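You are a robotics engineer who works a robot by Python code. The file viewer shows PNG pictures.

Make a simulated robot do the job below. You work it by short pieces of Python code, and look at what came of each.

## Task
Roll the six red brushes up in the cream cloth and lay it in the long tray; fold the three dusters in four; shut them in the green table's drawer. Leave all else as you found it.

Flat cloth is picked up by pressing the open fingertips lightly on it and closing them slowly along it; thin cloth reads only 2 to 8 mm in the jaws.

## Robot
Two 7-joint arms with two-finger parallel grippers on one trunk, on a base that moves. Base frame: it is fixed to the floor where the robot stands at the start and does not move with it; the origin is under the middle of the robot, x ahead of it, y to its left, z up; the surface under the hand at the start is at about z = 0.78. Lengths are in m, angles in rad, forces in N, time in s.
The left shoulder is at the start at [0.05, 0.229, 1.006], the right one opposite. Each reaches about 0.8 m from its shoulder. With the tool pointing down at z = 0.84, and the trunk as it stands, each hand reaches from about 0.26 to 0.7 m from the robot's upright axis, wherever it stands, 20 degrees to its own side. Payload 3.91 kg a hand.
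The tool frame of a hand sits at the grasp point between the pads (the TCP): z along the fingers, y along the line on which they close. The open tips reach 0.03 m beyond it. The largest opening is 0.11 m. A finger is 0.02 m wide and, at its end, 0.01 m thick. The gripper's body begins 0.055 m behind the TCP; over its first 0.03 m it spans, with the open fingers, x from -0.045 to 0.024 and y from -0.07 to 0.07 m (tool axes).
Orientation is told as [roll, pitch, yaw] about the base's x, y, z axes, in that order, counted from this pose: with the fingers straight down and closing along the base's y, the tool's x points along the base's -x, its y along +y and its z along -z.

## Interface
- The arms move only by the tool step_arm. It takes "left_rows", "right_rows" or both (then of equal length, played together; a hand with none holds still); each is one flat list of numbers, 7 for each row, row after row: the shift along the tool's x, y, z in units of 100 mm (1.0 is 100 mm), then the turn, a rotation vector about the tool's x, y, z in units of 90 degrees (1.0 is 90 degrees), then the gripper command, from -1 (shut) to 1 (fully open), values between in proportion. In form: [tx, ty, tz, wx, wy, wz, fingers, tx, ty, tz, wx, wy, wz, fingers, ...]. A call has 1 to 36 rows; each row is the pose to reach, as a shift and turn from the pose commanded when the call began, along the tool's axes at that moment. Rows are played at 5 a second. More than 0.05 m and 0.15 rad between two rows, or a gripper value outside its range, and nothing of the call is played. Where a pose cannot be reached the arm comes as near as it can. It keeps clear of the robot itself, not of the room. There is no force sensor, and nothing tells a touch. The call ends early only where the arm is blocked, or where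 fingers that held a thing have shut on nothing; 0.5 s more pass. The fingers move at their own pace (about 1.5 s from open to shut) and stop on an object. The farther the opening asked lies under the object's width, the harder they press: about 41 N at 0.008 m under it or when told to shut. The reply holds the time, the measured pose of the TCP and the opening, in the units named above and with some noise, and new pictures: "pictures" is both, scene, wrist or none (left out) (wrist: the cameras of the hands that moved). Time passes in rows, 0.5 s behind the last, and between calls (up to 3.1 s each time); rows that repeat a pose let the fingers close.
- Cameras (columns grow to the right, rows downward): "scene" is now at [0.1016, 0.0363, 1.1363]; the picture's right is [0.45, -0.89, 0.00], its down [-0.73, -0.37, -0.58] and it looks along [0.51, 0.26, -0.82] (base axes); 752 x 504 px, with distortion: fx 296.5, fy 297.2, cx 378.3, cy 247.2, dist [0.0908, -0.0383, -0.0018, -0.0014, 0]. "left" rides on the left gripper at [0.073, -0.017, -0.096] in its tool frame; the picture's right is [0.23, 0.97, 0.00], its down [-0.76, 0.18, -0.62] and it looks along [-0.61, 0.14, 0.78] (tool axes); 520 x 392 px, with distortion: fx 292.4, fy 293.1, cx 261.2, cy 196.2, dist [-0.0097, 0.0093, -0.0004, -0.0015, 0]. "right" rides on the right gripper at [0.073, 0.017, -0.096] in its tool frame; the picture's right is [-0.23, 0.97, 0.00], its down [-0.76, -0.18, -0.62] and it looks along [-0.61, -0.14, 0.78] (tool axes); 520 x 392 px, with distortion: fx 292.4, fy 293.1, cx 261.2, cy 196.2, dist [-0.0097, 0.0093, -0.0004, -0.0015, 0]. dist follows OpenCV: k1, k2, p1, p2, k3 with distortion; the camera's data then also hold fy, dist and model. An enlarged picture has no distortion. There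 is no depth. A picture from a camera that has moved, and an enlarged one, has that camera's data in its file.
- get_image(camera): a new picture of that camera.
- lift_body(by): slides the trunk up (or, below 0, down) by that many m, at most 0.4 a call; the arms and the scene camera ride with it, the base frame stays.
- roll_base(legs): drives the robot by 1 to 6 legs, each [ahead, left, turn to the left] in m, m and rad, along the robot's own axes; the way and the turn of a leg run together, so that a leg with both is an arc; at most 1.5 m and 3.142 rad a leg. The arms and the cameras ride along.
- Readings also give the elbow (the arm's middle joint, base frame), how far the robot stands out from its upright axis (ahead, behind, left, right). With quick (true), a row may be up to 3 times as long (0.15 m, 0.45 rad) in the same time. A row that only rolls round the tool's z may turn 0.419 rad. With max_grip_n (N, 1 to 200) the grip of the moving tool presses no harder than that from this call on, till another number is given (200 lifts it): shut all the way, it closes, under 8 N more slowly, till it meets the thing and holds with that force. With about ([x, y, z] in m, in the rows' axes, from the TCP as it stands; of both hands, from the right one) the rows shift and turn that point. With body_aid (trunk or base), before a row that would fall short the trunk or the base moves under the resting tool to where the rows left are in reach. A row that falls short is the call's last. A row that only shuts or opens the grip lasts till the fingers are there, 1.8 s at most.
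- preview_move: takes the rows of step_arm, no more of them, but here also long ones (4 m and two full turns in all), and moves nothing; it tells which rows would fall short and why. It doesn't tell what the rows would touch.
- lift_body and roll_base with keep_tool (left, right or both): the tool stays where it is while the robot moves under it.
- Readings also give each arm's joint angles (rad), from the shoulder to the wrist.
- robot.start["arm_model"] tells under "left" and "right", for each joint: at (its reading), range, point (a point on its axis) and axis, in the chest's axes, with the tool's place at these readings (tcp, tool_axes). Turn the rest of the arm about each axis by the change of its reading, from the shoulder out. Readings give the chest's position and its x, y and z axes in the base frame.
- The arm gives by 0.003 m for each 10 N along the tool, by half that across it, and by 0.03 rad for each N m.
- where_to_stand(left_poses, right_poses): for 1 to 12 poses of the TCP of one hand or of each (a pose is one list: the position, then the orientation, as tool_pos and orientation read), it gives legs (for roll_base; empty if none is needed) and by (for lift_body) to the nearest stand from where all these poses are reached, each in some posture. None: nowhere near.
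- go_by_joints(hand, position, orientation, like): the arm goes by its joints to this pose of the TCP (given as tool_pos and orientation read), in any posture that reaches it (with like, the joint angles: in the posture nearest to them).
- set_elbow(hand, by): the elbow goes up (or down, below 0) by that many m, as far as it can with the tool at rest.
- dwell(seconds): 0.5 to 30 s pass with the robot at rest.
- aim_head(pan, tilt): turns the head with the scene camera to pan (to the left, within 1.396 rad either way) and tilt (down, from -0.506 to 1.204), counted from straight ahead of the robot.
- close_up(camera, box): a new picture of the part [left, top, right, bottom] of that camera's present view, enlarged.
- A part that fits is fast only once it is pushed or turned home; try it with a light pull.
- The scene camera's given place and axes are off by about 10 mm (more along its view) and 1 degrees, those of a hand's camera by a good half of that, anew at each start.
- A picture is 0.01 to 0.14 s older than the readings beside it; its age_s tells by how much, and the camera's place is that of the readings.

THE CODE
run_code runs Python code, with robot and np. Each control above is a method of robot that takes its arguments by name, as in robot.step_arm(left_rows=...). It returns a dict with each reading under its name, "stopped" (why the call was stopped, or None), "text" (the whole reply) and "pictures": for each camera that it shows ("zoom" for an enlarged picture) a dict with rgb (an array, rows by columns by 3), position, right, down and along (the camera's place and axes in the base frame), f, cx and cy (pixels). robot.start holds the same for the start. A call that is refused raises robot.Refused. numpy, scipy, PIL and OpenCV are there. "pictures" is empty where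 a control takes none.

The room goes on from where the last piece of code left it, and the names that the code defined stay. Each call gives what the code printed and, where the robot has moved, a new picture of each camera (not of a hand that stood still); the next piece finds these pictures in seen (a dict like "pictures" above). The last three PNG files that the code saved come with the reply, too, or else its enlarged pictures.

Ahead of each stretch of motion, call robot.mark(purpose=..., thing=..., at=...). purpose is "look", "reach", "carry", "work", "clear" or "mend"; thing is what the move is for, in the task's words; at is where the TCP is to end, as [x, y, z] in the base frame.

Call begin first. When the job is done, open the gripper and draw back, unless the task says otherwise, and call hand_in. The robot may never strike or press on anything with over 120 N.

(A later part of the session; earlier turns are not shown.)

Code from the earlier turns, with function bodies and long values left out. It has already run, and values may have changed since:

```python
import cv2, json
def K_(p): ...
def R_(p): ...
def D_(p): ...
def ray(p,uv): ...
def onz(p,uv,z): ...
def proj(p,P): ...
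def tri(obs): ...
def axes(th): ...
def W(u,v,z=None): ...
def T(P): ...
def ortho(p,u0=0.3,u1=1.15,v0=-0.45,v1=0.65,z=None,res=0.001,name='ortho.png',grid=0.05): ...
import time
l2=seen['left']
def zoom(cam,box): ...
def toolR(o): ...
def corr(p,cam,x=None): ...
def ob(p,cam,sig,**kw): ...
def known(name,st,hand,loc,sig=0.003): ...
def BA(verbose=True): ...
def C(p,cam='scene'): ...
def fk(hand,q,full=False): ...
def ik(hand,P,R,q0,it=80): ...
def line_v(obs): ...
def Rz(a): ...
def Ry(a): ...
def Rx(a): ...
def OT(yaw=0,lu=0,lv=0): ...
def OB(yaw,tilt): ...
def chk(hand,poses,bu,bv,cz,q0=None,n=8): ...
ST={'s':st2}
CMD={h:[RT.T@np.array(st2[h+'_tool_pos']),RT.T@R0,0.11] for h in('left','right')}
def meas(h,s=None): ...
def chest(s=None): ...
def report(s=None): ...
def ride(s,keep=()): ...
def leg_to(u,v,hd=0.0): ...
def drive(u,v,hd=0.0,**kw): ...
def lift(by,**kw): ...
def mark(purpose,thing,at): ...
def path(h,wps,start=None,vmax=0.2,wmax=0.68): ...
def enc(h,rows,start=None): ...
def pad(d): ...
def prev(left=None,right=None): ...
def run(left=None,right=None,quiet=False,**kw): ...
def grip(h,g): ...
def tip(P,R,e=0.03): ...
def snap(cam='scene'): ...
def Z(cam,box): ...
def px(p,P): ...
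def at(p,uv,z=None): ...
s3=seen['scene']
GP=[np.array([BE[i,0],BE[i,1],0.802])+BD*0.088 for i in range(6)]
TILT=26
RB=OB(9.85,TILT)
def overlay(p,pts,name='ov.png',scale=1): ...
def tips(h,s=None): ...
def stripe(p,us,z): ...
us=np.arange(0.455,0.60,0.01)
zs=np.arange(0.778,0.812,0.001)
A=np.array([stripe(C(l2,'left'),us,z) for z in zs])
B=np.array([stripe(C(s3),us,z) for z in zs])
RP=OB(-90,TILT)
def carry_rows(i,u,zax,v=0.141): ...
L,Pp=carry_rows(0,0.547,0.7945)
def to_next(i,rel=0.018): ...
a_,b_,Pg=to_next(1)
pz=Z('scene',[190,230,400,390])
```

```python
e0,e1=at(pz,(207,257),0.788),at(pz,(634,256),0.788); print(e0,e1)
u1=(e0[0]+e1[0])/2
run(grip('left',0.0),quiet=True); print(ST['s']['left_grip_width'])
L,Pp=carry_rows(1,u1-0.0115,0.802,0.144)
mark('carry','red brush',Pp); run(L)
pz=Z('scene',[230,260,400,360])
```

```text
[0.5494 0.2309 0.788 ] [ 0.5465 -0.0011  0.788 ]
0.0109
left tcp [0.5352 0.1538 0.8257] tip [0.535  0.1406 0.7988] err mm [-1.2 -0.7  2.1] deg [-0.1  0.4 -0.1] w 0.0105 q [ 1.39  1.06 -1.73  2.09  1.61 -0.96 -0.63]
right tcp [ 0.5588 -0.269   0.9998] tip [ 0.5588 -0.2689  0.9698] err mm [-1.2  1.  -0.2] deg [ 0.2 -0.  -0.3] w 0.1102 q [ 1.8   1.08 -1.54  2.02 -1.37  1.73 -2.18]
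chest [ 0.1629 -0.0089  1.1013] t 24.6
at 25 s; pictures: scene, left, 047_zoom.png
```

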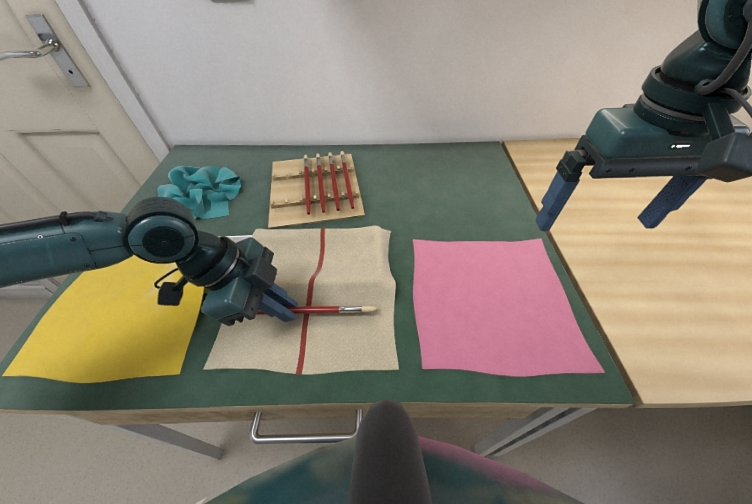

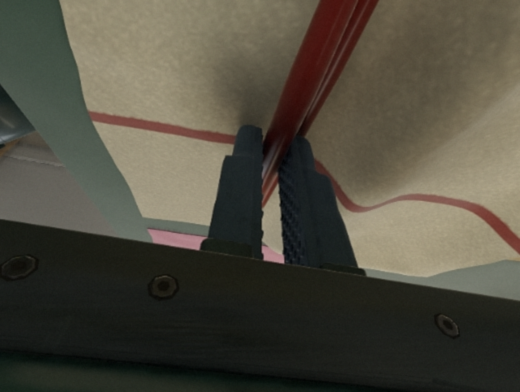

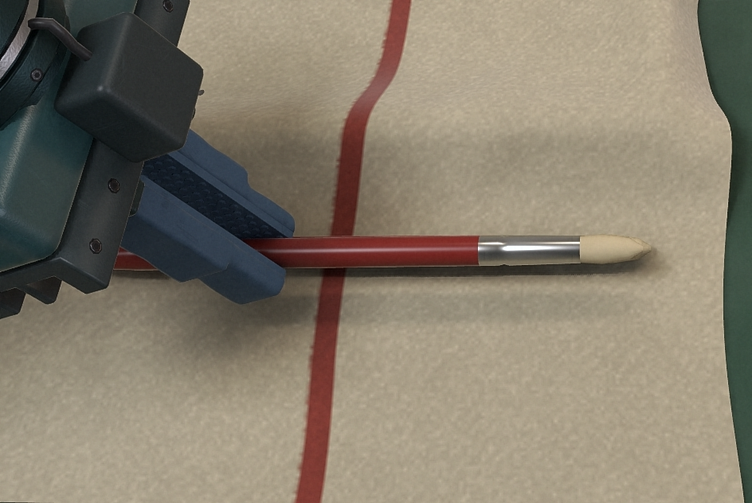

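```python
def nxt(i):
    a_,b_,Pg=to_next(i,0.017)
    mark('clear','red brush',CMD['left'][0]); run(a_,quiet=True)
    mark('reach','red brush',Pg); run(b_)
nxt(2)
pz=Z('scene',[230,260,400,360])
```

```text
left tcp [0.8488 0.1607 0.823 ] tip [0.8616 0.1628 0.796 ] err mm [-1.3 -1.6 -0.6] deg [-0.2  0.2 -0.2] w 0.0228 q [ 1.41  0.28 -1.66  0.86  1.2  -1.05  0.87]
right tcp [ 0.5588 -0.2689  0.9996] tip [ 0.5588 -0.2688  0.9696] err mm [-1.2  1.1 -0.4] deg [ 0.2 -0.  -0.3] w 0.1102 q [ 1.79  1.09 -1.55  2.03 -1.38  1.72 -2.18]
chest [ 0.163  -0.009   1.1048] t 28.9
at 29 s; pictures: scene, left, 051_zoom.png
```

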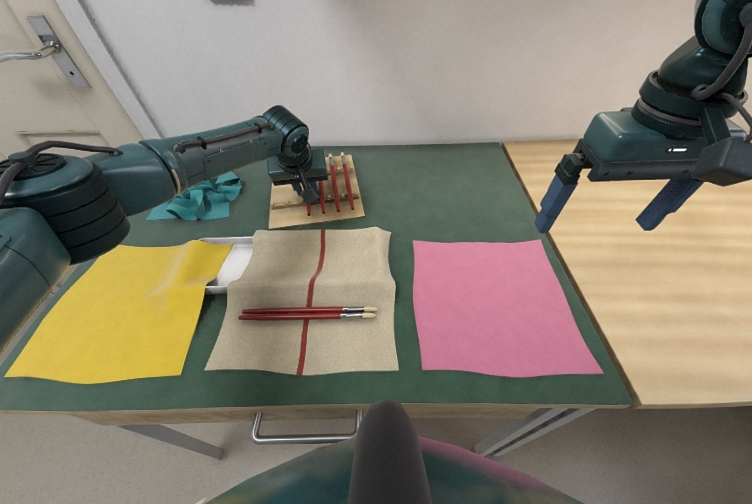

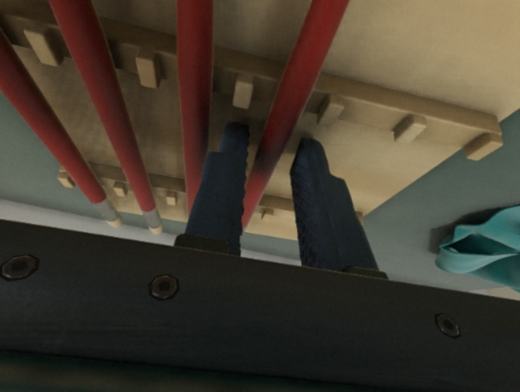

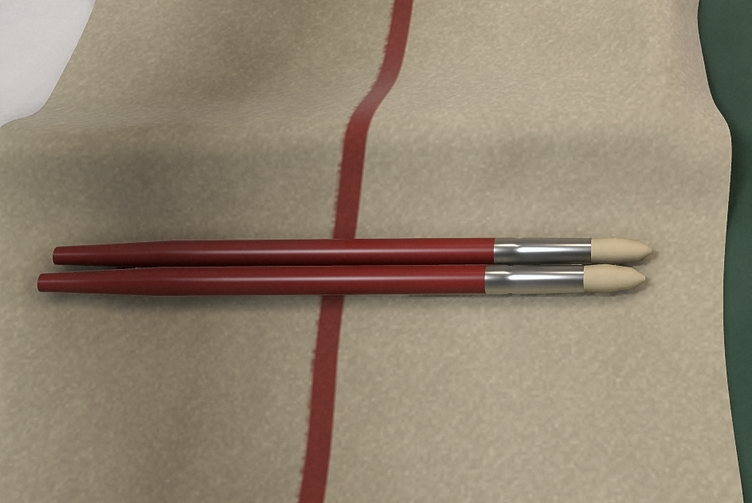

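```python
print(at(pz,(54,256),0.788),at(pz,(655,250),0.788),at(pz,(39,282),0.788),at(pz,(651,278),0.788))
u2=(at(pz,(39,282),0.788)[0]+at(pz,(651,278),0.788)[0])/2
def take(i,u,z,v=0.143):
    run(grip('left',0.0),quiet=True); w=ST['s']['left_grip_width']; print('w',w); assert 0.008<w<0.013
    L,Pp=carry_rows(i,u,z,v); mark('carry','red brush',Pp); run(L)
take(2,u2-0.0115,0.802)
nxt(3)
pz=Z('scene',[230,260,400,360])
```

```text
[0.5496 0.2307 0.788 ] [ 0.5487 -0.001   0.788 ] [0.5386 0.2333 0.788 ] [0.5369 0.0006 0.788 ]
w 0.0105
left tcp [0.5248 0.1535 0.825 ] tip [0.5246 0.1402 0.7981] err mm [-1.5 -0.   1.4] deg [-0.4  0.3 -0.4] w 0.0105 q [ 1.34  1.08 -1.68  2.12  1.57 -0.97 -0.62]
right tcp [ 0.5587 -0.2689  0.9998] tip [ 0.5587 -0.2688  0.9698] err mm [-1.3  1.1 -0.2] deg [ 0.2 -0.  -0.3] w 0.1102 q [ 1.79  1.09 -1.55  2.03 -1.38  1.72 -2.18]
chest [ 0.1629 -0.009   1.1044] t 33.9
left tcp [0.8556 0.1297 0.8233] tip [0.8683 0.1317 0.7962] err mm [-1.2 -1.3 -0.3] deg [-0.4  0.4 -0.2] w 0.0235 q [ 1.39  0.18 -1.61  0.74  1.17 -1.08  0.84]
right tcp [ 0.5588 -0.269   0.9997] tip [ 0.5588 -0.2689  0.9697] err mm [-1.2  1.  -0.3] deg [ 0.2 -0.  -0.3] w 0.1102 q [ 1.79  1.09 -1.55  2.03 -1.38  1.72 -2.18]
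chest [ 0.163  -0.009   1.1043] t 38.4
at 38 s; pictures: scene, left, 057_zoom.png
```

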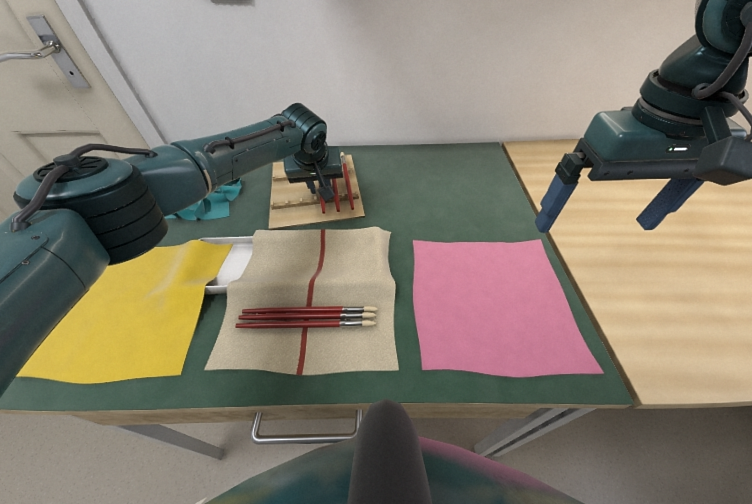

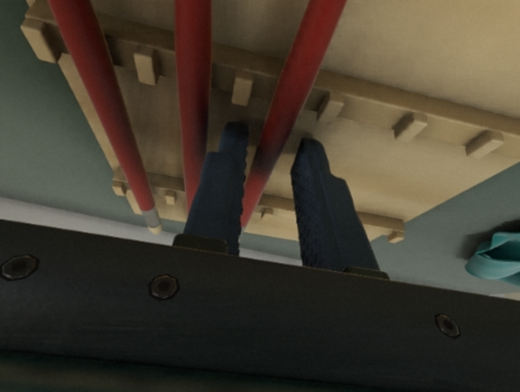

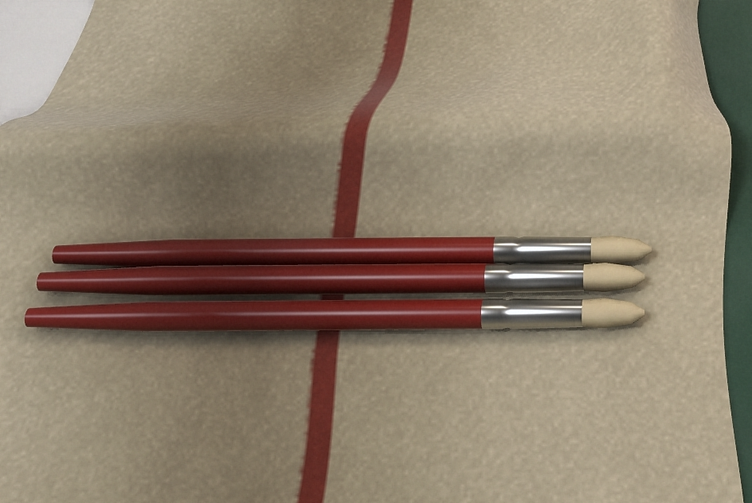

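```python
print(at(pz,(26,318),0.788),at(pz,(647,313),0.788))
take(3,0.5442,0.8025)
nxt(4)
pz=Z('scene',[230,260,400,360])
```

```text
[0.5235 0.2335 0.788 ] [0.5223 0.0021 0.788 ]
w 0.0105
left tcp [0.5427 0.1533 0.8256] tip [0.5425 0.1401 0.7987] err mm [-1.5 -0.2  1.5] deg [-0.1  0.4 -0.4] w 0.0105 q [ 1.31  1.04 -1.63  2.05  1.6  -1.01 -0.65]
right tcp [ 0.5588 -0.269   0.9998] tip [ 0.5588 -0.2689  0.9698] err mm [-1.2  1.  -0.2] deg [ 0.2 -0.  -0.3] w 0.1102 q [ 1.8   1.09 -1.54  2.03 -1.37  1.72 -2.18]
chest [ 0.1629 -0.009   1.1032] t 43.5
left tcp [0.8602 0.0982 0.8239] tip [0.8731 0.1004 0.7969] err mm [-1.8 -1.2  0.3] deg [-0.   0.3 -0.1] w 0.0235 q [ 1.36  0.06 -1.52  0.61  1.1  -1.1   0.82]
right tcp [ 0.5587 -0.2689  0.9998] tip [ 0.5587 -0.2688  0.9698] err mm [-1.3  1.1 -0.2] deg [ 0.2 -0.  -0.3] w 0.1102 q [ 1.79  1.09 -1.55  2.03 -1.38  1.72 -2.18]
chest [ 0.1628 -0.0086  1.1043] t 48.0
at 48 s; pictures: scene, left, 063_zoom.png
```

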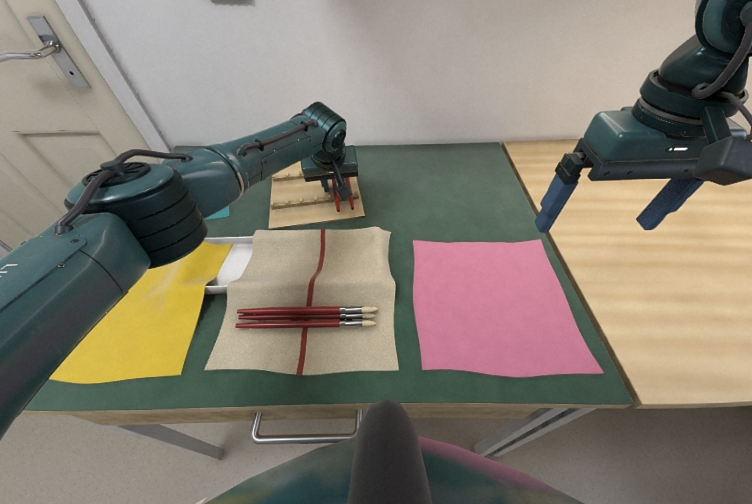

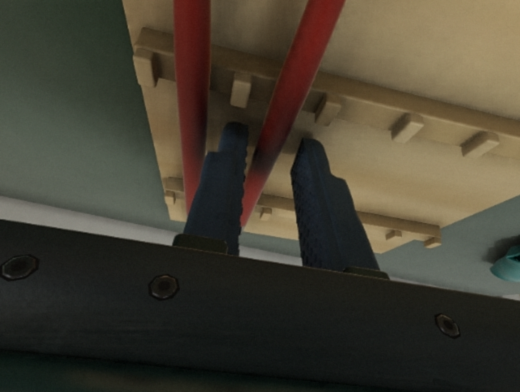

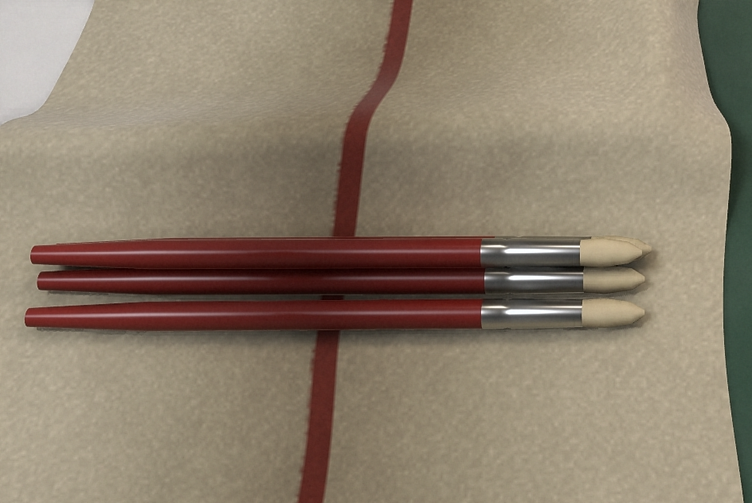

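```python
print(at(pz,(32,255),0.797),at(pz,(644,251),0.797))
take(4,0.5315,0.8105)
nxt(5)
pz=Z('scene',[230,260,400,360])
```

```text
[0.5447 0.2343 0.797 ] [0.5429 0.0031 0.797 ]
w 0.0105
left tcp [0.5299 0.1533 0.8335] tip [0.5297 0.1399 0.8066] err mm [-1.6 -0.3  1.4] deg [-0.4  0.4 -0. ] w 0.0105 q [ 1.26  1.08 -1.56  2.11  1.57 -1.03 -0.61]
right tcp [ 0.5588 -0.269   0.9998] tip [ 0.5588 -0.2689  0.9698] err mm [-1.2  1.  -0.2] deg [ 0.2 -0.  -0.3] w 0.1102 q [ 1.79  1.09 -1.55  2.03 -1.38  1.72 -2.18]
chest [ 0.163  -0.0089  1.1052] t 53.0
left tcp [0.8653 0.0662 0.8238] tip [0.8781 0.0682 0.7967] err mm [-1.8 -1.6  0.2] deg [-0.3  0.3 -0.4] w 0.0235 q [ 1.36 -0.1  -1.45  0.38  1.07 -1.08  0.73]
right tcp [ 0.5589 -0.2688  0.9998] tip [ 0.5589 -0.2687  0.9698] err mm [-1.1  1.2 -0.2] deg [ 0.2 -0.  -0.3] w 0.1102 q [ 1.79  1.09 -1.55  2.03 -1.38  1.72 -2.18]
chest [ 0.163  -0.0088  1.1047] t 57.5
at 58 s; pictures: scene, left, 069_zoom.png
```

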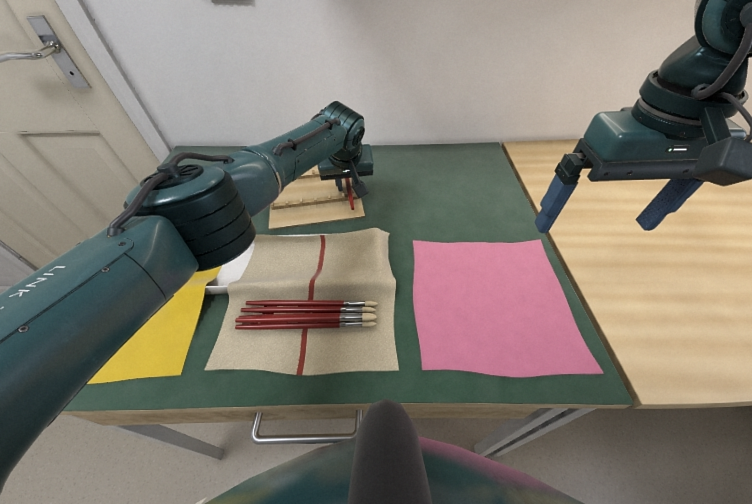

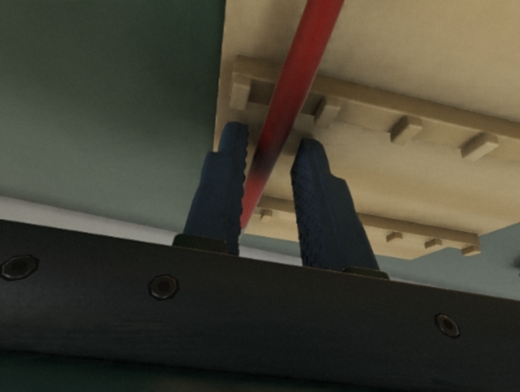

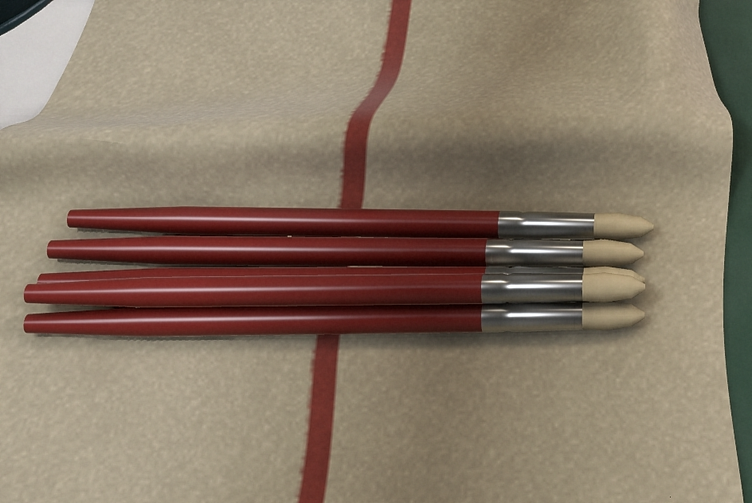

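```python
for y0,y1,x0,x1,z in ((219,226,68,654,0.788),(249,253,49,644,0.788),(293,287,25,646,0.796),(323,316,25,646,0.788)): print(at(pz,(x0,y0),z),at(pz,(x1,y1),z))
take(5,0.5555,0.8035)
Pp,Rp,_=CMD['left']
mark('clear','red brush',Pp+[0,0.03,0.08]); run([(Pp,Rp,0.017)],quiet=True)
run(path('left',[(Pp+[0,0.004,0.03],Rp,0.017,0.1),([0.53,0.20,0.90],OT(-90,0,-10),0.04)]))
pz=Z('scene',[190,230,400,390])
```

```text
[0.5659 0.23   0.788 ] [ 0.5592 -0.0006  0.788 ]
[0.5527 0.2336 0.788 ] [0.5475 0.0033 0.788 ]
[0.5299 0.233  0.796 ] [0.529  0.0024 0.796 ]
[0.5218 0.2336 0.788 ] [0.5214 0.0025 0.788 ]
w 0.0105
left tcp [0.5538 0.1527 0.8266] tip [0.5536 0.1394 0.7997] err mm [-1.7 -0.8  1.5] deg [-0.3  0.2 -0.2] w 0.0105 q [ 1.19  1.02 -1.48  2.01  1.57 -1.07 -0.67]
right tcp [ 0.5587 -0.2689  0.9999] tip [ 0.5587 -0.2688  0.9699] err mm [-1.3  1.1 -0.1] deg [ 0.2 -0.  -0.3] w 0.1102 q [ 1.79  1.09 -1.55  2.03 -1.38  1.72 -2.18]
chest [ 0.1628 -0.0088  1.1043] t 62.7
left tcp [0.5294 0.1998 0.9019] tip [0.5292 0.1944 0.8724] err mm [-0.6 -0.2  1.9] deg [-0.4  0.3 -0.1] w 0.0405 q [ 1.43  1.09 -1.47  2.17  1.6  -1.44 -0.51]
right tcp [ 0.5588 -0.269   0.9997] tip [ 0.5587 -0.2688  0.9697] err mm [-1.2  1.  -0.3] deg [ 0.3  0.1 -0.3] w 0.1102 q [ 1.79  1.09 -1.55  2.03 -1.38  1.72 -2.18]
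chest [ 0.163  -0.0089  1.1039] t 64.5
at 64 s; pictures: scene, left, 075_zoom.png
```

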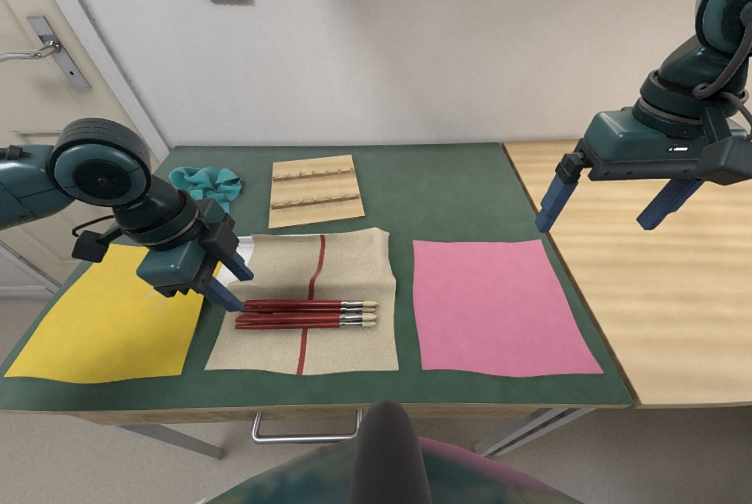

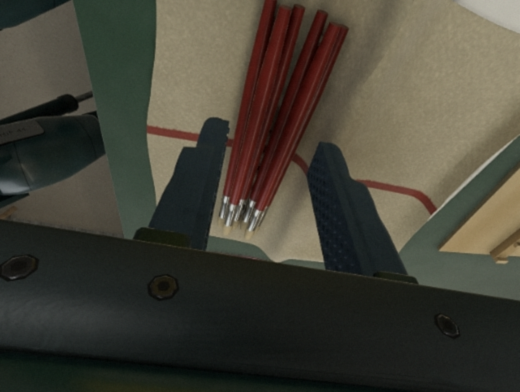

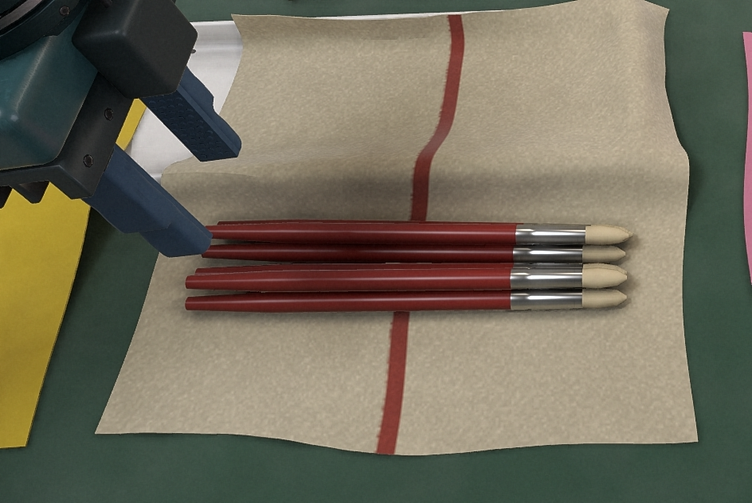

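```python
SIM=r'''
import numpy as np, cv2
class Sim:
    def __init__(s,N=21,Lb=0.02,mu=dict(),t=0.002,L=0.295,mb=0.009,mc=0.015):
        s.mu=dict(ct=0.5,cc=0.6,cb=0.6,bb=0.4,fc=1.1,bt=0.4); s.mu.update(mu)
        s.N=N; s.h=L/(N-1); r=t/2; s.r=r; rb=0.00525; s.rb=rb
        prof=np.array([[0.447,r],[0.570,r],[0.590,0.0245+r],[0.597,0.0245+r],[0.62,0.012],[0.65,0.006],[0.68,0.012],[0.703,0.0255+r],[0.78,0.0265+r]])
        sl=np.r_[0,np.cumsum(np.linalg.norm(np.diff(prof,axis=0),axis=1))]; ss=np.arange(N)*s.h
        cl=np.c_[np.interp(ss,sl,prof[:,0]),np.interp(ss,sl,prof[:,1])+0.0005]
        z0=t+rb+0.0005
        br=np.array([[0.5215,z0],[0.537,z0],[0.55,z0],[0.5625,z0],[0.5293,z0+0.0075],[0.5563,z0+0.0087]])
        fing=np.zeros((8,2))+[0.5,0.5]
        env=np.array([[0.406,-0.01],[1.0,-0.01],[0.5935,0.0],[0.5935,0.021],[0.703,0.0],[0.703,0.021],[0.5935,0.0005],[0.703,0.0005]])
        s.x=np.vstack([cl,br,fing,env]); M=len(s.x); s.v=np.zeros((M,2)); s.w=np.zeros(M)
        s.F0=N+6; s.E0=N+14
        s.rad=np.r_[[r]*N,[rb]*6,[0.002]*8,0.01,0.01,[0.002]*6]
        s.typ=np.r_[[0]*N,[1]*6,[2]*8,[3]*8]
        s.m=np.r_[[mc/N]*N,[mb]*6]; s.mi=np.r_[[max(mc/N,0.0012)]*N,[mb]*6]; s.I=0.5*mb*rb**2*1.5
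        F=s.F0;E=s.E0
        seg=[(i,i+1) for i in range(N-1)]+[(N+i,N+i) for i in range(6)]+[(F,F+1),(F+1,F+2),(F+2,F+3),(F+4,F+5),(F+5,F+6),(F+6,F+7),(E,E+1),(E+2,E+3),(E+4,E+5),(E+6,E+7)]
        seg=np.array(seg); P,S=np.meshgrid(np.arange(M),np.arange(len(seg)),indexing='ij'); P=P.ravel(); A=seg[S.ravel(),0]; B=seg[S.ravel(),1]
        tp=s.typ[P]; ts=s.typ[A]
        ok=~((tp>=2)&(ts>=2))
        ok&=~((tp==0)&(ts==0)&(P>=A-1)&(P<=B+1))
        ok&=~((ts==1)&((tp!=1)|(P>=A)))
        ok&=~((tp==3)&~np.isin(P,[E+3,E+5]))
        s.P,s.A,s.B=P[ok],A[ok],B[ok]
        T=np.zeros((4,4)); m=s.mu
        T[0,0]=m['cc'];T[0,1]=m['cb'];T[1,1]=m['bb'];T[0,2]=m['fc'];T[1,2]=m['fc'];T[0,3]=m['ct'];T[1,3]=m['bt'];T=np.maximum(T,T.T)
        s.MU=T[s.typ[s.P],s.typ[s.A]]; s.RR=s.rad[s.P]+s.rad[s.A]; s.ft=np.zeros(len(s.P))
        s.kb=mc*9.81/L*Lb**3/s.h; s.k=3000.; s.ks=3000.; s.dt=2.0e-4; s.n=0
        s.hand=np.array([0.5,0.3,0.0,0.05]); s.pin=None; s.frames=[]; s.fl=1e9; s.ff=0; s.fz=0; s.bar=False; s.setf(); s.v[:]=0
    def fpts(s,h):
        u,z,a,g=h; d=np.array([-np.sin(a),-np.cos(a)]); n=np.array([np.cos(a),-np.sin(a)]); c=np.array([u,z])
        o=[]
        for sg in(-1,1):
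            i_=c+sg*n*(g/2+0.002)-d*0.002; o_=c+sg*n*(g/2+0.008)-d*0.002
            o+=[i_-d*0.08,i_,o_,o_-d*0.08+sg*n*(0 if s.bar else 0.006)]
        return np.array(o)
    def setf(s):
        p=s.fpts(s.hand); s.v[s.F0:s.E0]=(p-s.x[s.F0:s.E0])/s.dt; s.x[s.F0:s.E0]=p
    def geo(s,P,A,B):
        x=s.x; e=x[B]-x[A]; q=x[P]-x[A]; t=np.clip((q*e).sum(1)/((e*e).sum(1)+1e-14),0,1); d=q-e*t[:,None]
        return t,d,np.sqrt((d*d).sum(1))+1e-12
    def step(s):
        N=s.N; x=s.x; v=s.v; M=len(x)
        if s.n%40==0:
            t,d,l=s.geo(s.P,s.A,s.B); near=l<s.RR+0.002; s.ft[~near]=0; s.act=np.nonzero(near)[0]; a=s.act
            s.c=(s.P[a],s.A[a],s.B[a],s.RR[a],s.MU[a]); s.idx=np.r_[s.c[0],s.c[1],s.c[2]]
        s.n+=1; P,A,B,RR,MU=s.c; a=s.act
        t,d,l=s.geo(P,A,B); n=d/l[:,None]; pen=RR-l; tt=t[:,None]
        vr=v[P]-v[A]*(1-tt)-v[B]*tt; vn=(vr*n).sum(1); vt=-vr[:,0]*n[:,1]+vr[:,1]*n[:,0]-s.w[P]*s.rad[P]-s.w[A]*s.rad[A]
        fn=np.where(pen>0,np.maximum(s.k*pen*(1+pen/0.0006)-0.6*vn,0),0); lim=MU*fn
        ft=np.clip(s.ft[a]-1500*vt*s.dt,-lim,lim); s.ft[a]=ft; ft=np.clip(ft-0.2*vt,-lim,lim)
        fx=fn*n[:,0]-ft*n[:,1]; fy=fn*n[:,1]+ft*n[:,0]
        F=np.c_[np.bincount(s.idx,np.concatenate([fx,-fx*(1-t),-fx*t]),M),np.bincount(s.idx,np.concatenate([fy,-fy*(1-t),-fy*t]),M)]
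        tq=-(np.bincount(P,ft,M)+np.bincount(A,ft,M))[N:N+6]*s.rb
        e=x[1:N]-x[:N-1]; le=np.sqrt((e*e).sum(1)); u=e/le[:,None]
        f=(s.ks*(le-s.h)+0.5*((v[1:N]-v[:N-1])*u).sum(1))[:,None]*u; F[:N-1]+=f; F[1:N]-=f
        th=np.arctan2(u[:-1,0]*u[1:,1]-u[:-1,1]*u[1:,0],(u[:-1]*u[1:]).sum(1)); s.th=th; m=s.kb*th
        pe=np.c_[-u[:,1],u[:,0]]/le[:,None]; f1=m[:,None]*pe[:-1]; f2=m[:,None]*pe[1:]
        F[:N-2]-=f1; F[1:N-1]+=f1+f2; F[2:N]-=f2
        F[:N+6,1]-=s.m*9.81
        if s.pin is not None:
            for i,tg in s.pin(s.hand): F[i]+=1500*(tg-x[i])-0.5*v[i]
        a_=s.hand[2]; nn=np.array([np.cos(a_),-np.sin(a_)]); F0=s.F0
        s.ff+=0.02*(0.5*((F[F0+4:F0+8].sum(0)-F[F0:F0+4].sum(0))@nn)-s.ff); s.fz+=0.02*(F[F0:F0+8,1].sum()-s.fz)
        v[:N+6]+=s.dt*(F[:N+6]/s.mi[:,None]-12*v[:N+6]); x[:N+6]+=s.dt*v[:N+6]
        s.w[N:N+6]+=s.dt*((tq-1e-5*np.tanh(s.w[N:N+6]*5))/s.I-20*s.w[N:N+6])
    def go(s,u=None,z=None,a=None,g=None,T=0.4,fn=None,shot=True):
        h0=s.hand.copy(); h1=np.array([h0[0] if u is None else u,h0[1] if z is None else z,h0[2] if a is None else np.radians(a),h0[3] if g is None else g])
        n=int(T/s.dt); s.fmax=0
        for i in range(n):
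            if i%5==0:
                q=(i+5)/n; h=h0+(h1-h0)*q
                if fn: h[:3]=fn(q)
                if h1[3]<h0[3]: h[3]=s.hand[3] if s.ff>s.fl else max(h[3],s.hand[3]-5*1.0*(h0[3]-h1[3])/n)
                s.v[s.F0:s.E0]=(s.fpts(h)-s.x[s.F0:s.E0])/(5*s.dt); s.hand=h
            s.x[s.F0:s.E0]+=s.v[s.F0:s.E0]*s.dt; s.step(); s.fmax=max(s.fmax,s.fz)
        s.v[s.F0:s.E0]=0
        if shot: s.shot()
    def jump(s,u,z,a,g): s.hand=np.array([u,z,np.radians(a),g]); s.setf(); s.v[s.F0:s.E0]=0; s.n=0
    def cen(s): return s.x[s.N:s.N+6].mean(0)
    def turns(s):
        d=s.x[:s.N]-s.cen(); return abs(np.diff(np.unwrap(np.arctan2(d[:,1],d[:,0]))).sum())/2/np.pi
    def shot(s):
        sc=1250; im=np.full((125,250,3),255,np.uint8); f=lambda p:(int((p[0]-0.43)*sc*16),int((118-p[1]*sc)*16))
        for i in range(s.N-1): cv2.line(im,f(s.x[i]),f(s.x[i+1]),(200,140,0) if i>1 else (0,170,0),2,16,4)
        for i in range(6): cv2.circle(im,f(s.x[s.N+i]),int(s.rb*sc*16),(200,0,0),-1,16,4)
        for k in(0,4):
            for i in range(3): cv2.line(im,f(s.x[s.F0+k+i]),f(s.x[s.F0+k+i+1]),(0,0,160),4,16,4)
        cv2.line(im,f((0,0)),f((1,0)),(0,0,0),1,16,4); cv2.line(im,f((0.5935,0)),f((0.5935,0.021)),(120,120,120),4,16,4)
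        cv2.putText(im,'%d t%.2f g%.0f F%.1f/%.1f'%(len(s.frames),s.turns(),s.hand[3]*1e3,s.ff,s.fmax),(2,12),0,0.42,(0,0,0),1); s.frames.append(im)
    def sheet(s,name,fr=None):
        fr=list(fr or s.frames); fr+=[fr[0]*0+255]*(-len(fr)%5)
        cv2.imwrite(name,np.vstack([np.hstack(fr[i:i+5]) for i in range(0,len(fr),5)])[...,::-1])
'''
open('sim2d.py','w').write(SIM); exec(SIM)
import copy
def first(**kw):
    s=Sim(**kw); s.go(T=0.3)
    s.jump(0.452,0.008,0,0.004); s.bar=False
    # pinch emulated: first nodes tied between the fingers, fingers ghosted while tied
    k=int(round(0.022/s.h)); 
    s.jump(0.3,0.3,0,0.004); tgt={'p':s.x[k].copy()}
    s.pin=lambda h:[(k,tgt['p']+(h[:2]-[0.3,0.3]))]
    p0=tgt['p']
    for (u,z) in ((0.485,0.03),(0.53,0.048),(0.565,0.04),(0.578,0.03)):
        s.go(u=0.3+u-p0[0],z=0.3+z-p0[1],T=0.4)
    s.pin=None; s.go(T=0.6); return s
t0=time.time(); fr=[]
for Lb in (0.012,0.02):
    S=first(Lb=Lb); fr+=S.frames[1:]
print(time.time()-t0); S.sheet('sim.png',fr)
```

```text
3.703089475631714
at 64 s; pictures: sim.png
```

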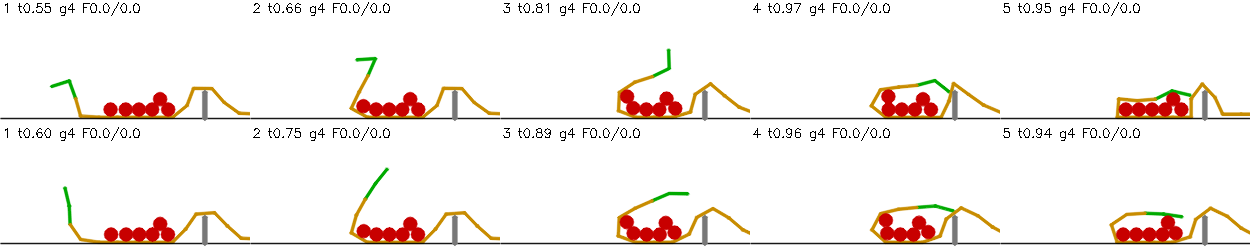

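```python
def low(a,g):  # height of tip centre for the lower finger to graze z=0
    a=abs(np.radians(a)); return (g/2+0.008)*np.sin(a)+0.002*(1-np.cos(a))
def stroke(s,a0=-25,a1=50,go=0.062,gc=0.028,fl=3,uc=0.515,clr=0.001,shots=True):
    b=s.x[s.N:s.N+6]; c=np.array([(b[:,0].min()+b[:,0].max())/2,0.016])
    A=np.radians(a0); d=np.array([-np.sin(A),-np.cos(A)])
    def pos(g):
        z=low(a0,g)+clr; e=(c[1]-z)/np.cos(A); return c+e*d
    p=pos(go); q=p-d*0.045; s.jump(q[0],q[1],a0,go); s.fl=fl
    s.go(u=p[0],z=p[1],T=0.35,shot=shots)
    s.go(g=gc,T=0.8,fn=lambda q:[*pos(s.hand[3]),A],shot=shots)
    g=s.hand[3]; p0=s.hand[:2].copy(); c=s.cen(); e=(p0-c)@d; lat=(p0-c)@np.array([np.cos(A),-np.sin(A)])
    def f(q):
        a=a0+(a1-a0)*q; B=np.radians(a); D=np.array([-np.sin(B),-np.cos(B)]); n=np.array([np.cos(B),-np.sin(B)])
        p=c+[(uc-c[0])*q,0]+e*D+lat*n; p[1]=max(p[1],low(a,g)+clr+0.004*min(1,q*4)); return [p[0],p[1],B]
    s.go(T=0.7,fn=f,shot=shots)
    B=np.radians(a1); D=np.array([-np.sin(B),-np.cos(B)]); n=np.array([np.cos(B),-np.sin(B)]); p1=s.hand[:2].copy()
    p2=p1-n*0.008; s.go(u=p2[0],z=p2[1],g=g+0.016,T=0.3,shot=shots)
    p3=p2-D*0.04; s.go(u=p3[0],z=p3[1],T=0.4,shot=False); s.go(T=0.2)
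t0=time.time()
S0=first(Lb=0.016); S=copy.deepcopy(S0); S.frames=[]
stroke(S,a0=0,go=0.075)
for k in range(6): stroke(S)
print(time.time()-t0); S.sheet('sim.png')
```

```text
16.117395877838135
at 64 s; pictures: sim.png
```

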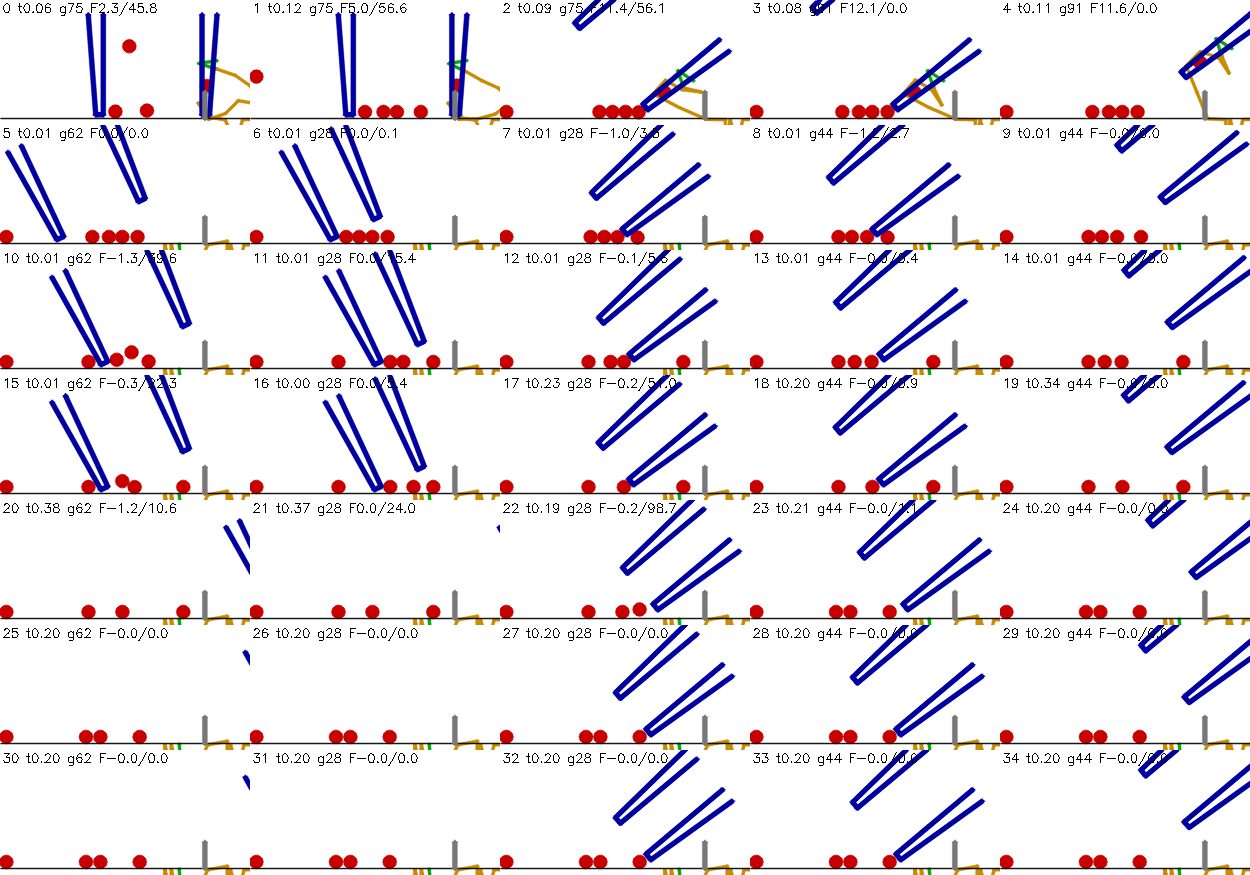

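```python
SIM=SIM.replace('p[0]-0.43','p[0]-0.41'); exec(SIM)
def first(pts=((0.45,0.02),(0.395,0.028),(0.435,0.05),(0.49,0.05),(0.525,0.033),(0.532,0.012)),sp=0.022,**kw):
    s=Sim(**kw); s.go(T=0.2,shot=False)
    k=int(round(sp/s.h)); s.jump(0.3,0.3,0,0.004); p0=s.x[k].copy()
    s.pin=lambda h:[(k,p0+(h[:2]-[0.3,0.3]))]
    for i,(u,z) in enumerate(pts):
        s.go(u=0.3+u-p0[0],z=0.3+z-p0[1],T=0.6,shot=i>=len(pts)-4)
    s.pin=None; s.go(T=0.6); return s
t0=time.time()
S0=first(Lb=0.016); S=copy.deepcopy(S0)
stroke(S,a0=0,go=0.085,uc=0.50)
for k in range(6): stroke(S,uc=0.50,go=0.07)
print(time.time()-t0); S.sheet('sim.png')
```

```text
17.504472017288208
at 64 s; pictures: sim.png
```

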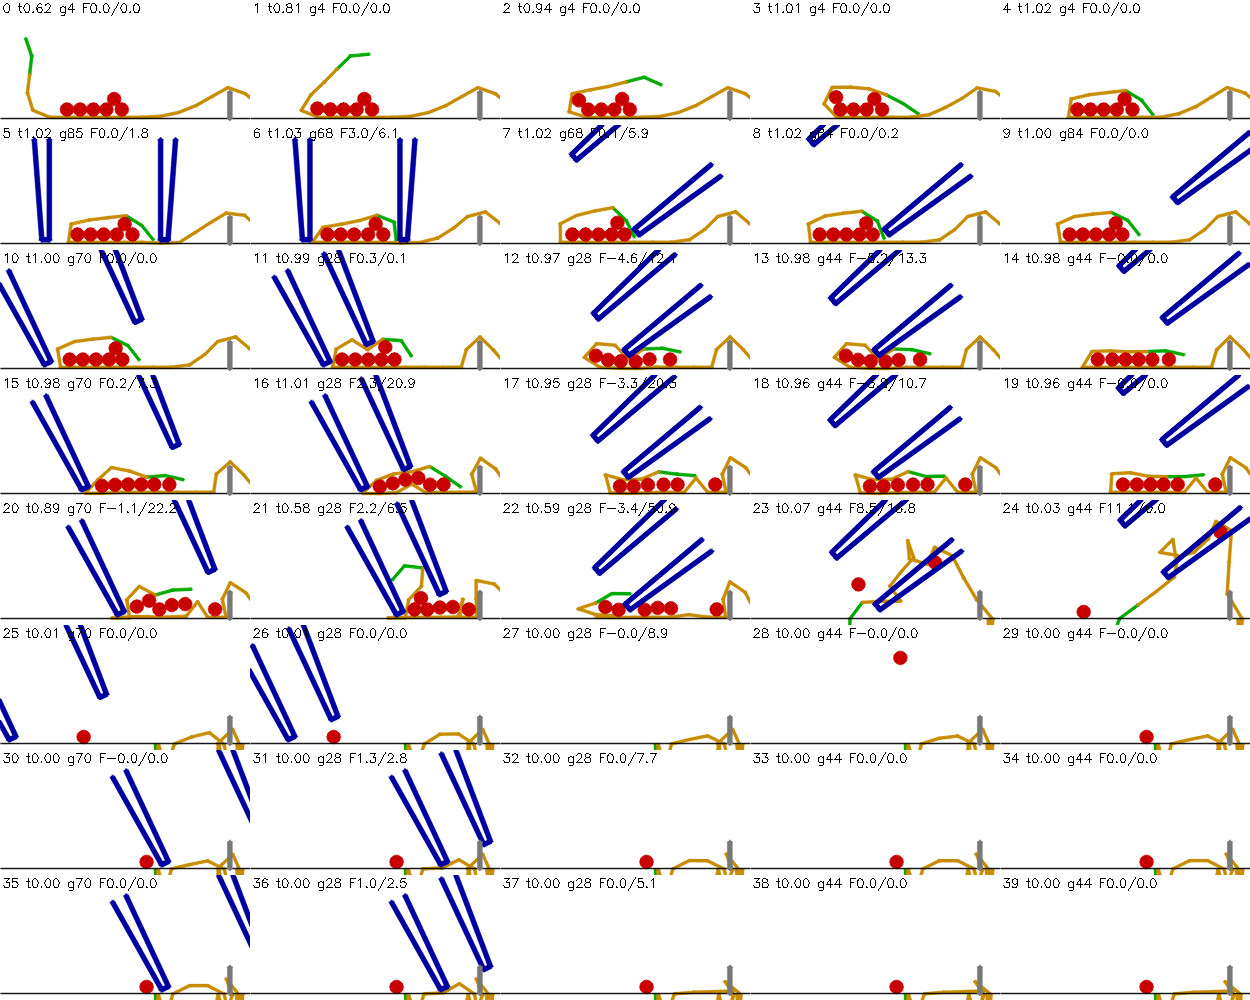

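```python
def stroke(s,a0=0,a1=50,gc=0.030,fl=12,uc=0.505,clr=0.0025,marg=0.007,shots=True,dop=0.016):
    b=s.x[s.N:s.N+6]; cl=s.x[:s.N]
    up=cl[(cl[:,1]>0.006)&(cl[:,0]<b[:,0].max()+0.018)]
    lo=min(b[:,0].min()-0.009,cl[:,0].min()); hi=max(b[:,0].max()+0.008,up[:,0].max())
    A=np.radians(a0); go=min(0.108,(hi-lo+2*marg)); c=np.array([(lo+hi)/2,0.012])
    d=np.array([-np.sin(A),-np.cos(A)])
    def pos(g):
        z=low(a0,g)+clr; e=(c[1]-z)/np.cos(A); return c+e*d
    p=pos(go); q=p-d*0.045; s.jump(q[0],q[1],a0,go); s.fl=fl
    s.go(u=p[0],z=p[1],T=0.3,shot=shots)
    s.go(g=gc,T=1.0,fn=lambda q:[*pos(s.hand[3]),A],shot=shots)
    g=s.hand[3]; p0=s.hand[:2].copy()
    # pivot about the front finger's outer tip corner
    def corner(a): B=np.radians(a); return np.array([np.cos(B),-np.sin(B)])*(g/2+0.008)
    k0=p0+corner(a0); k1=np.array([uc+0.008,clr+0.003])
    def f(q):
        a=a0+(a1-a0)*q; k=k0+(k1-k0)*q; p=k-corner(a); p[1]=max(p[1],low(a,g)+clr+0.002*min(1,q*4)); return [p[0],p[1],np.radians(a)]
    s.go(T=0.6,fn=f,shot=shots)
    B=np.radians(a1); D=np.array([-np.sin(B),-np.cos(B)]); n=np.array([np.cos(B),-np.sin(B)]); p1=s.hand[:2].copy()
    p2=p1-n*dop/2; s.go(u=p2[0],z=p2[1],g=g+dop,T=0.3,shot=shots)
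    p3=p2-D*0.05; s.go(u=p3[0],z=p3[1],T=0.6,shot=False); s.go(T=0.3)
t0=time.time()
S=copy.deepcopy(S0); S.frames=[]
for k in range(7): stroke(S)
print(time.time()-t0); S.sheet('sim.png')
```

```text
Traceback (most recent call last):
  File "code32", line 25, in <module>
    for k in range(7): stroke(S)
                       ~~~~~~^^^
  File "code32", line 5, in stroke
    lo=min(b[:,0].min()-0.009,cl[:,0].min()); hi=max(b[:,0].max()+0.008,up[:,0].max())
                                                                        ~~~~~~~~~~~^^
ValueError: zero-size array to reduction operation maximum which has no identity
at 64 s; pictures: none, as the robot has not moved
```

```python
S.sheet('sim.png')
```

```text
at 64 s; pictures: sim.png
```

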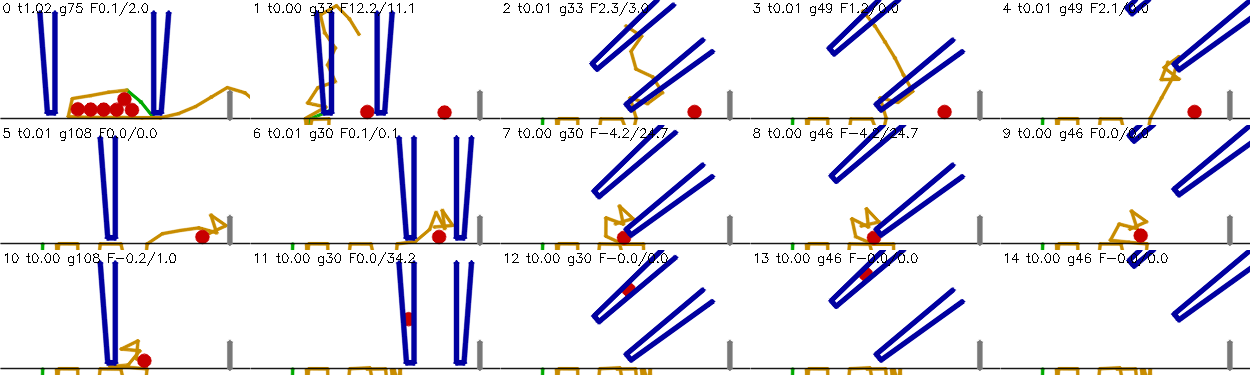

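```python
SIM=SIM.replace('s.dt=2.0e-4','s.dt=1.25e-4').replace('max(mc/N,0.0012)','max(mc/N,0.002)').replace('s.k*pen*(1+pen/0.0006)-0.6*vn','s.k*pen*(1+np.minimum(pen/0.0006,3))-1.5*vn').replace('-12*v[:N+6]','-10*v[:N+6]').replace('s.ks=3000.','s.ks=8000.')
exec(SIM)
t0=time.time()
S0=first(Lb=0.016); S=copy.deepcopy(S0); S.frames=[]
try:
    for k in range(6): stroke(S,fl=8)
except Exception as e: print(e)
print(time.time()-t0); S.sheet('sim.png')
```

```text
26.30386209487915
at 64 s; pictures: sim.png
```

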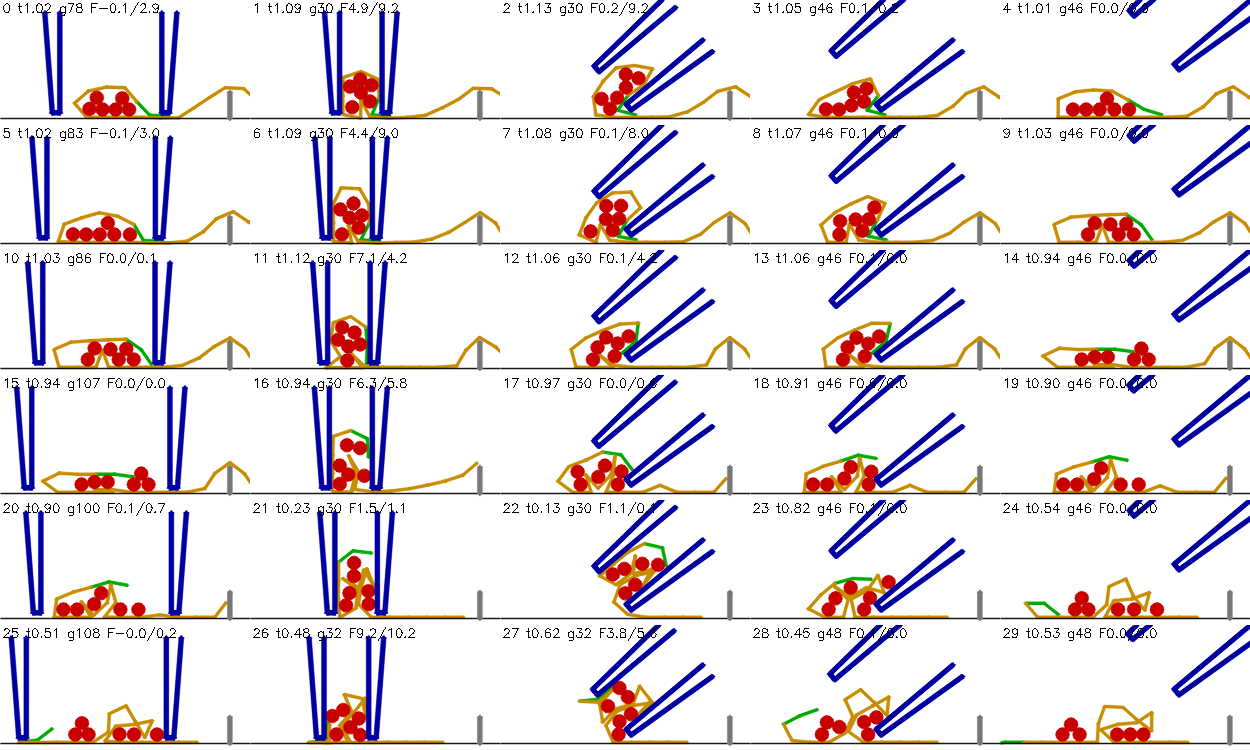

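```python
def pinpath(s,k,pts,T=0.6,nshot=3):
    s.jump(0.3,0.3,0,0.004); p0=s.x[k].copy(); s.pin=lambda h:[(k,p0+(h[:2]-[0.3,0.3]))]
    for i,(u,z) in enumerate(pts): s.go(u=0.3+u-p0[0],z=0.3+z-p0[1],T=T,shot=i>=len(pts)-nshot)
    s.pin=None; s.go(T=0.5)
def wrap2(Lb=0.015,mu={},N=21,back=0.03,fe=0.578,ue=0.435):
    s=Sim(Lb=Lb,mu=mu,N=N); s.go(T=0.2,shot=False)
    pinpath(s,1,[(0.455,0.018),(0.458-back,0.024),(0.49-back,0.05),(0.545-back,0.05),(fe-back,0.033),(fe+0.006-back,0.018)],nshot=2)
    b=s.x[s.N:s.N+6]; f=b[:,0].max()+0.008; Lf=None
    i=np.argmax((np.arange(s.N)>7)&(s.x[:s.N,0]>f)); Lf=(s.N-2-i)*s.h+(s.x[i,0]-f); print('front',f,'free',Lf)
    pts=[(f+(Lf-0.012)*np.cos(a),0.012+(Lf-0.012)*np.sin(a)*0.85) for a in np.radians([25,55,90,125])]+[(f-Lf+0.045,0.045),(f-Lf+0.036,0.015)]
    pinpath(s,s.N-2,pts,T=0.45,nshot=2)
    return s
t0=time.time()
S1=wrap2(); S=copy.deepcopy(S1)
def gripup(s,gc=0.034,fl=6,clr=0.004,a0=0):
    b=s.x[s.N:s.N+6]; cl=s.x[:s.N]; up=cl[cl[:,1]>0.012]
    lo=b[:,0].min()-0.016; hi=cl[:,0].max(); go=min(0.108,hi-lo+0.012); c=(lo+hi)/2
    s.jump(c,0.05,a0,go); s.fl=fl; s.go(z=clr,T=0.3); s.go(g=gc,T=1.0); s.go(z=0.07,T=0.6)
gripup(S)
S.go(u=0.56,T=0.3,shot=False); S.go(z=0.035,u=0.535,T=0.4); S.go(z=0.006,u=0.49,T=0.5); S.go(g=0.06,T=0.4); S.go(z=0.06,T=0.4)
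print(time.time()-t0); S.sheet('sim.png')
```

```text
front 0.5464693652718425 free 0.1426647615459658
12.841439008712769
at 64 s; pictures: sim.png
```

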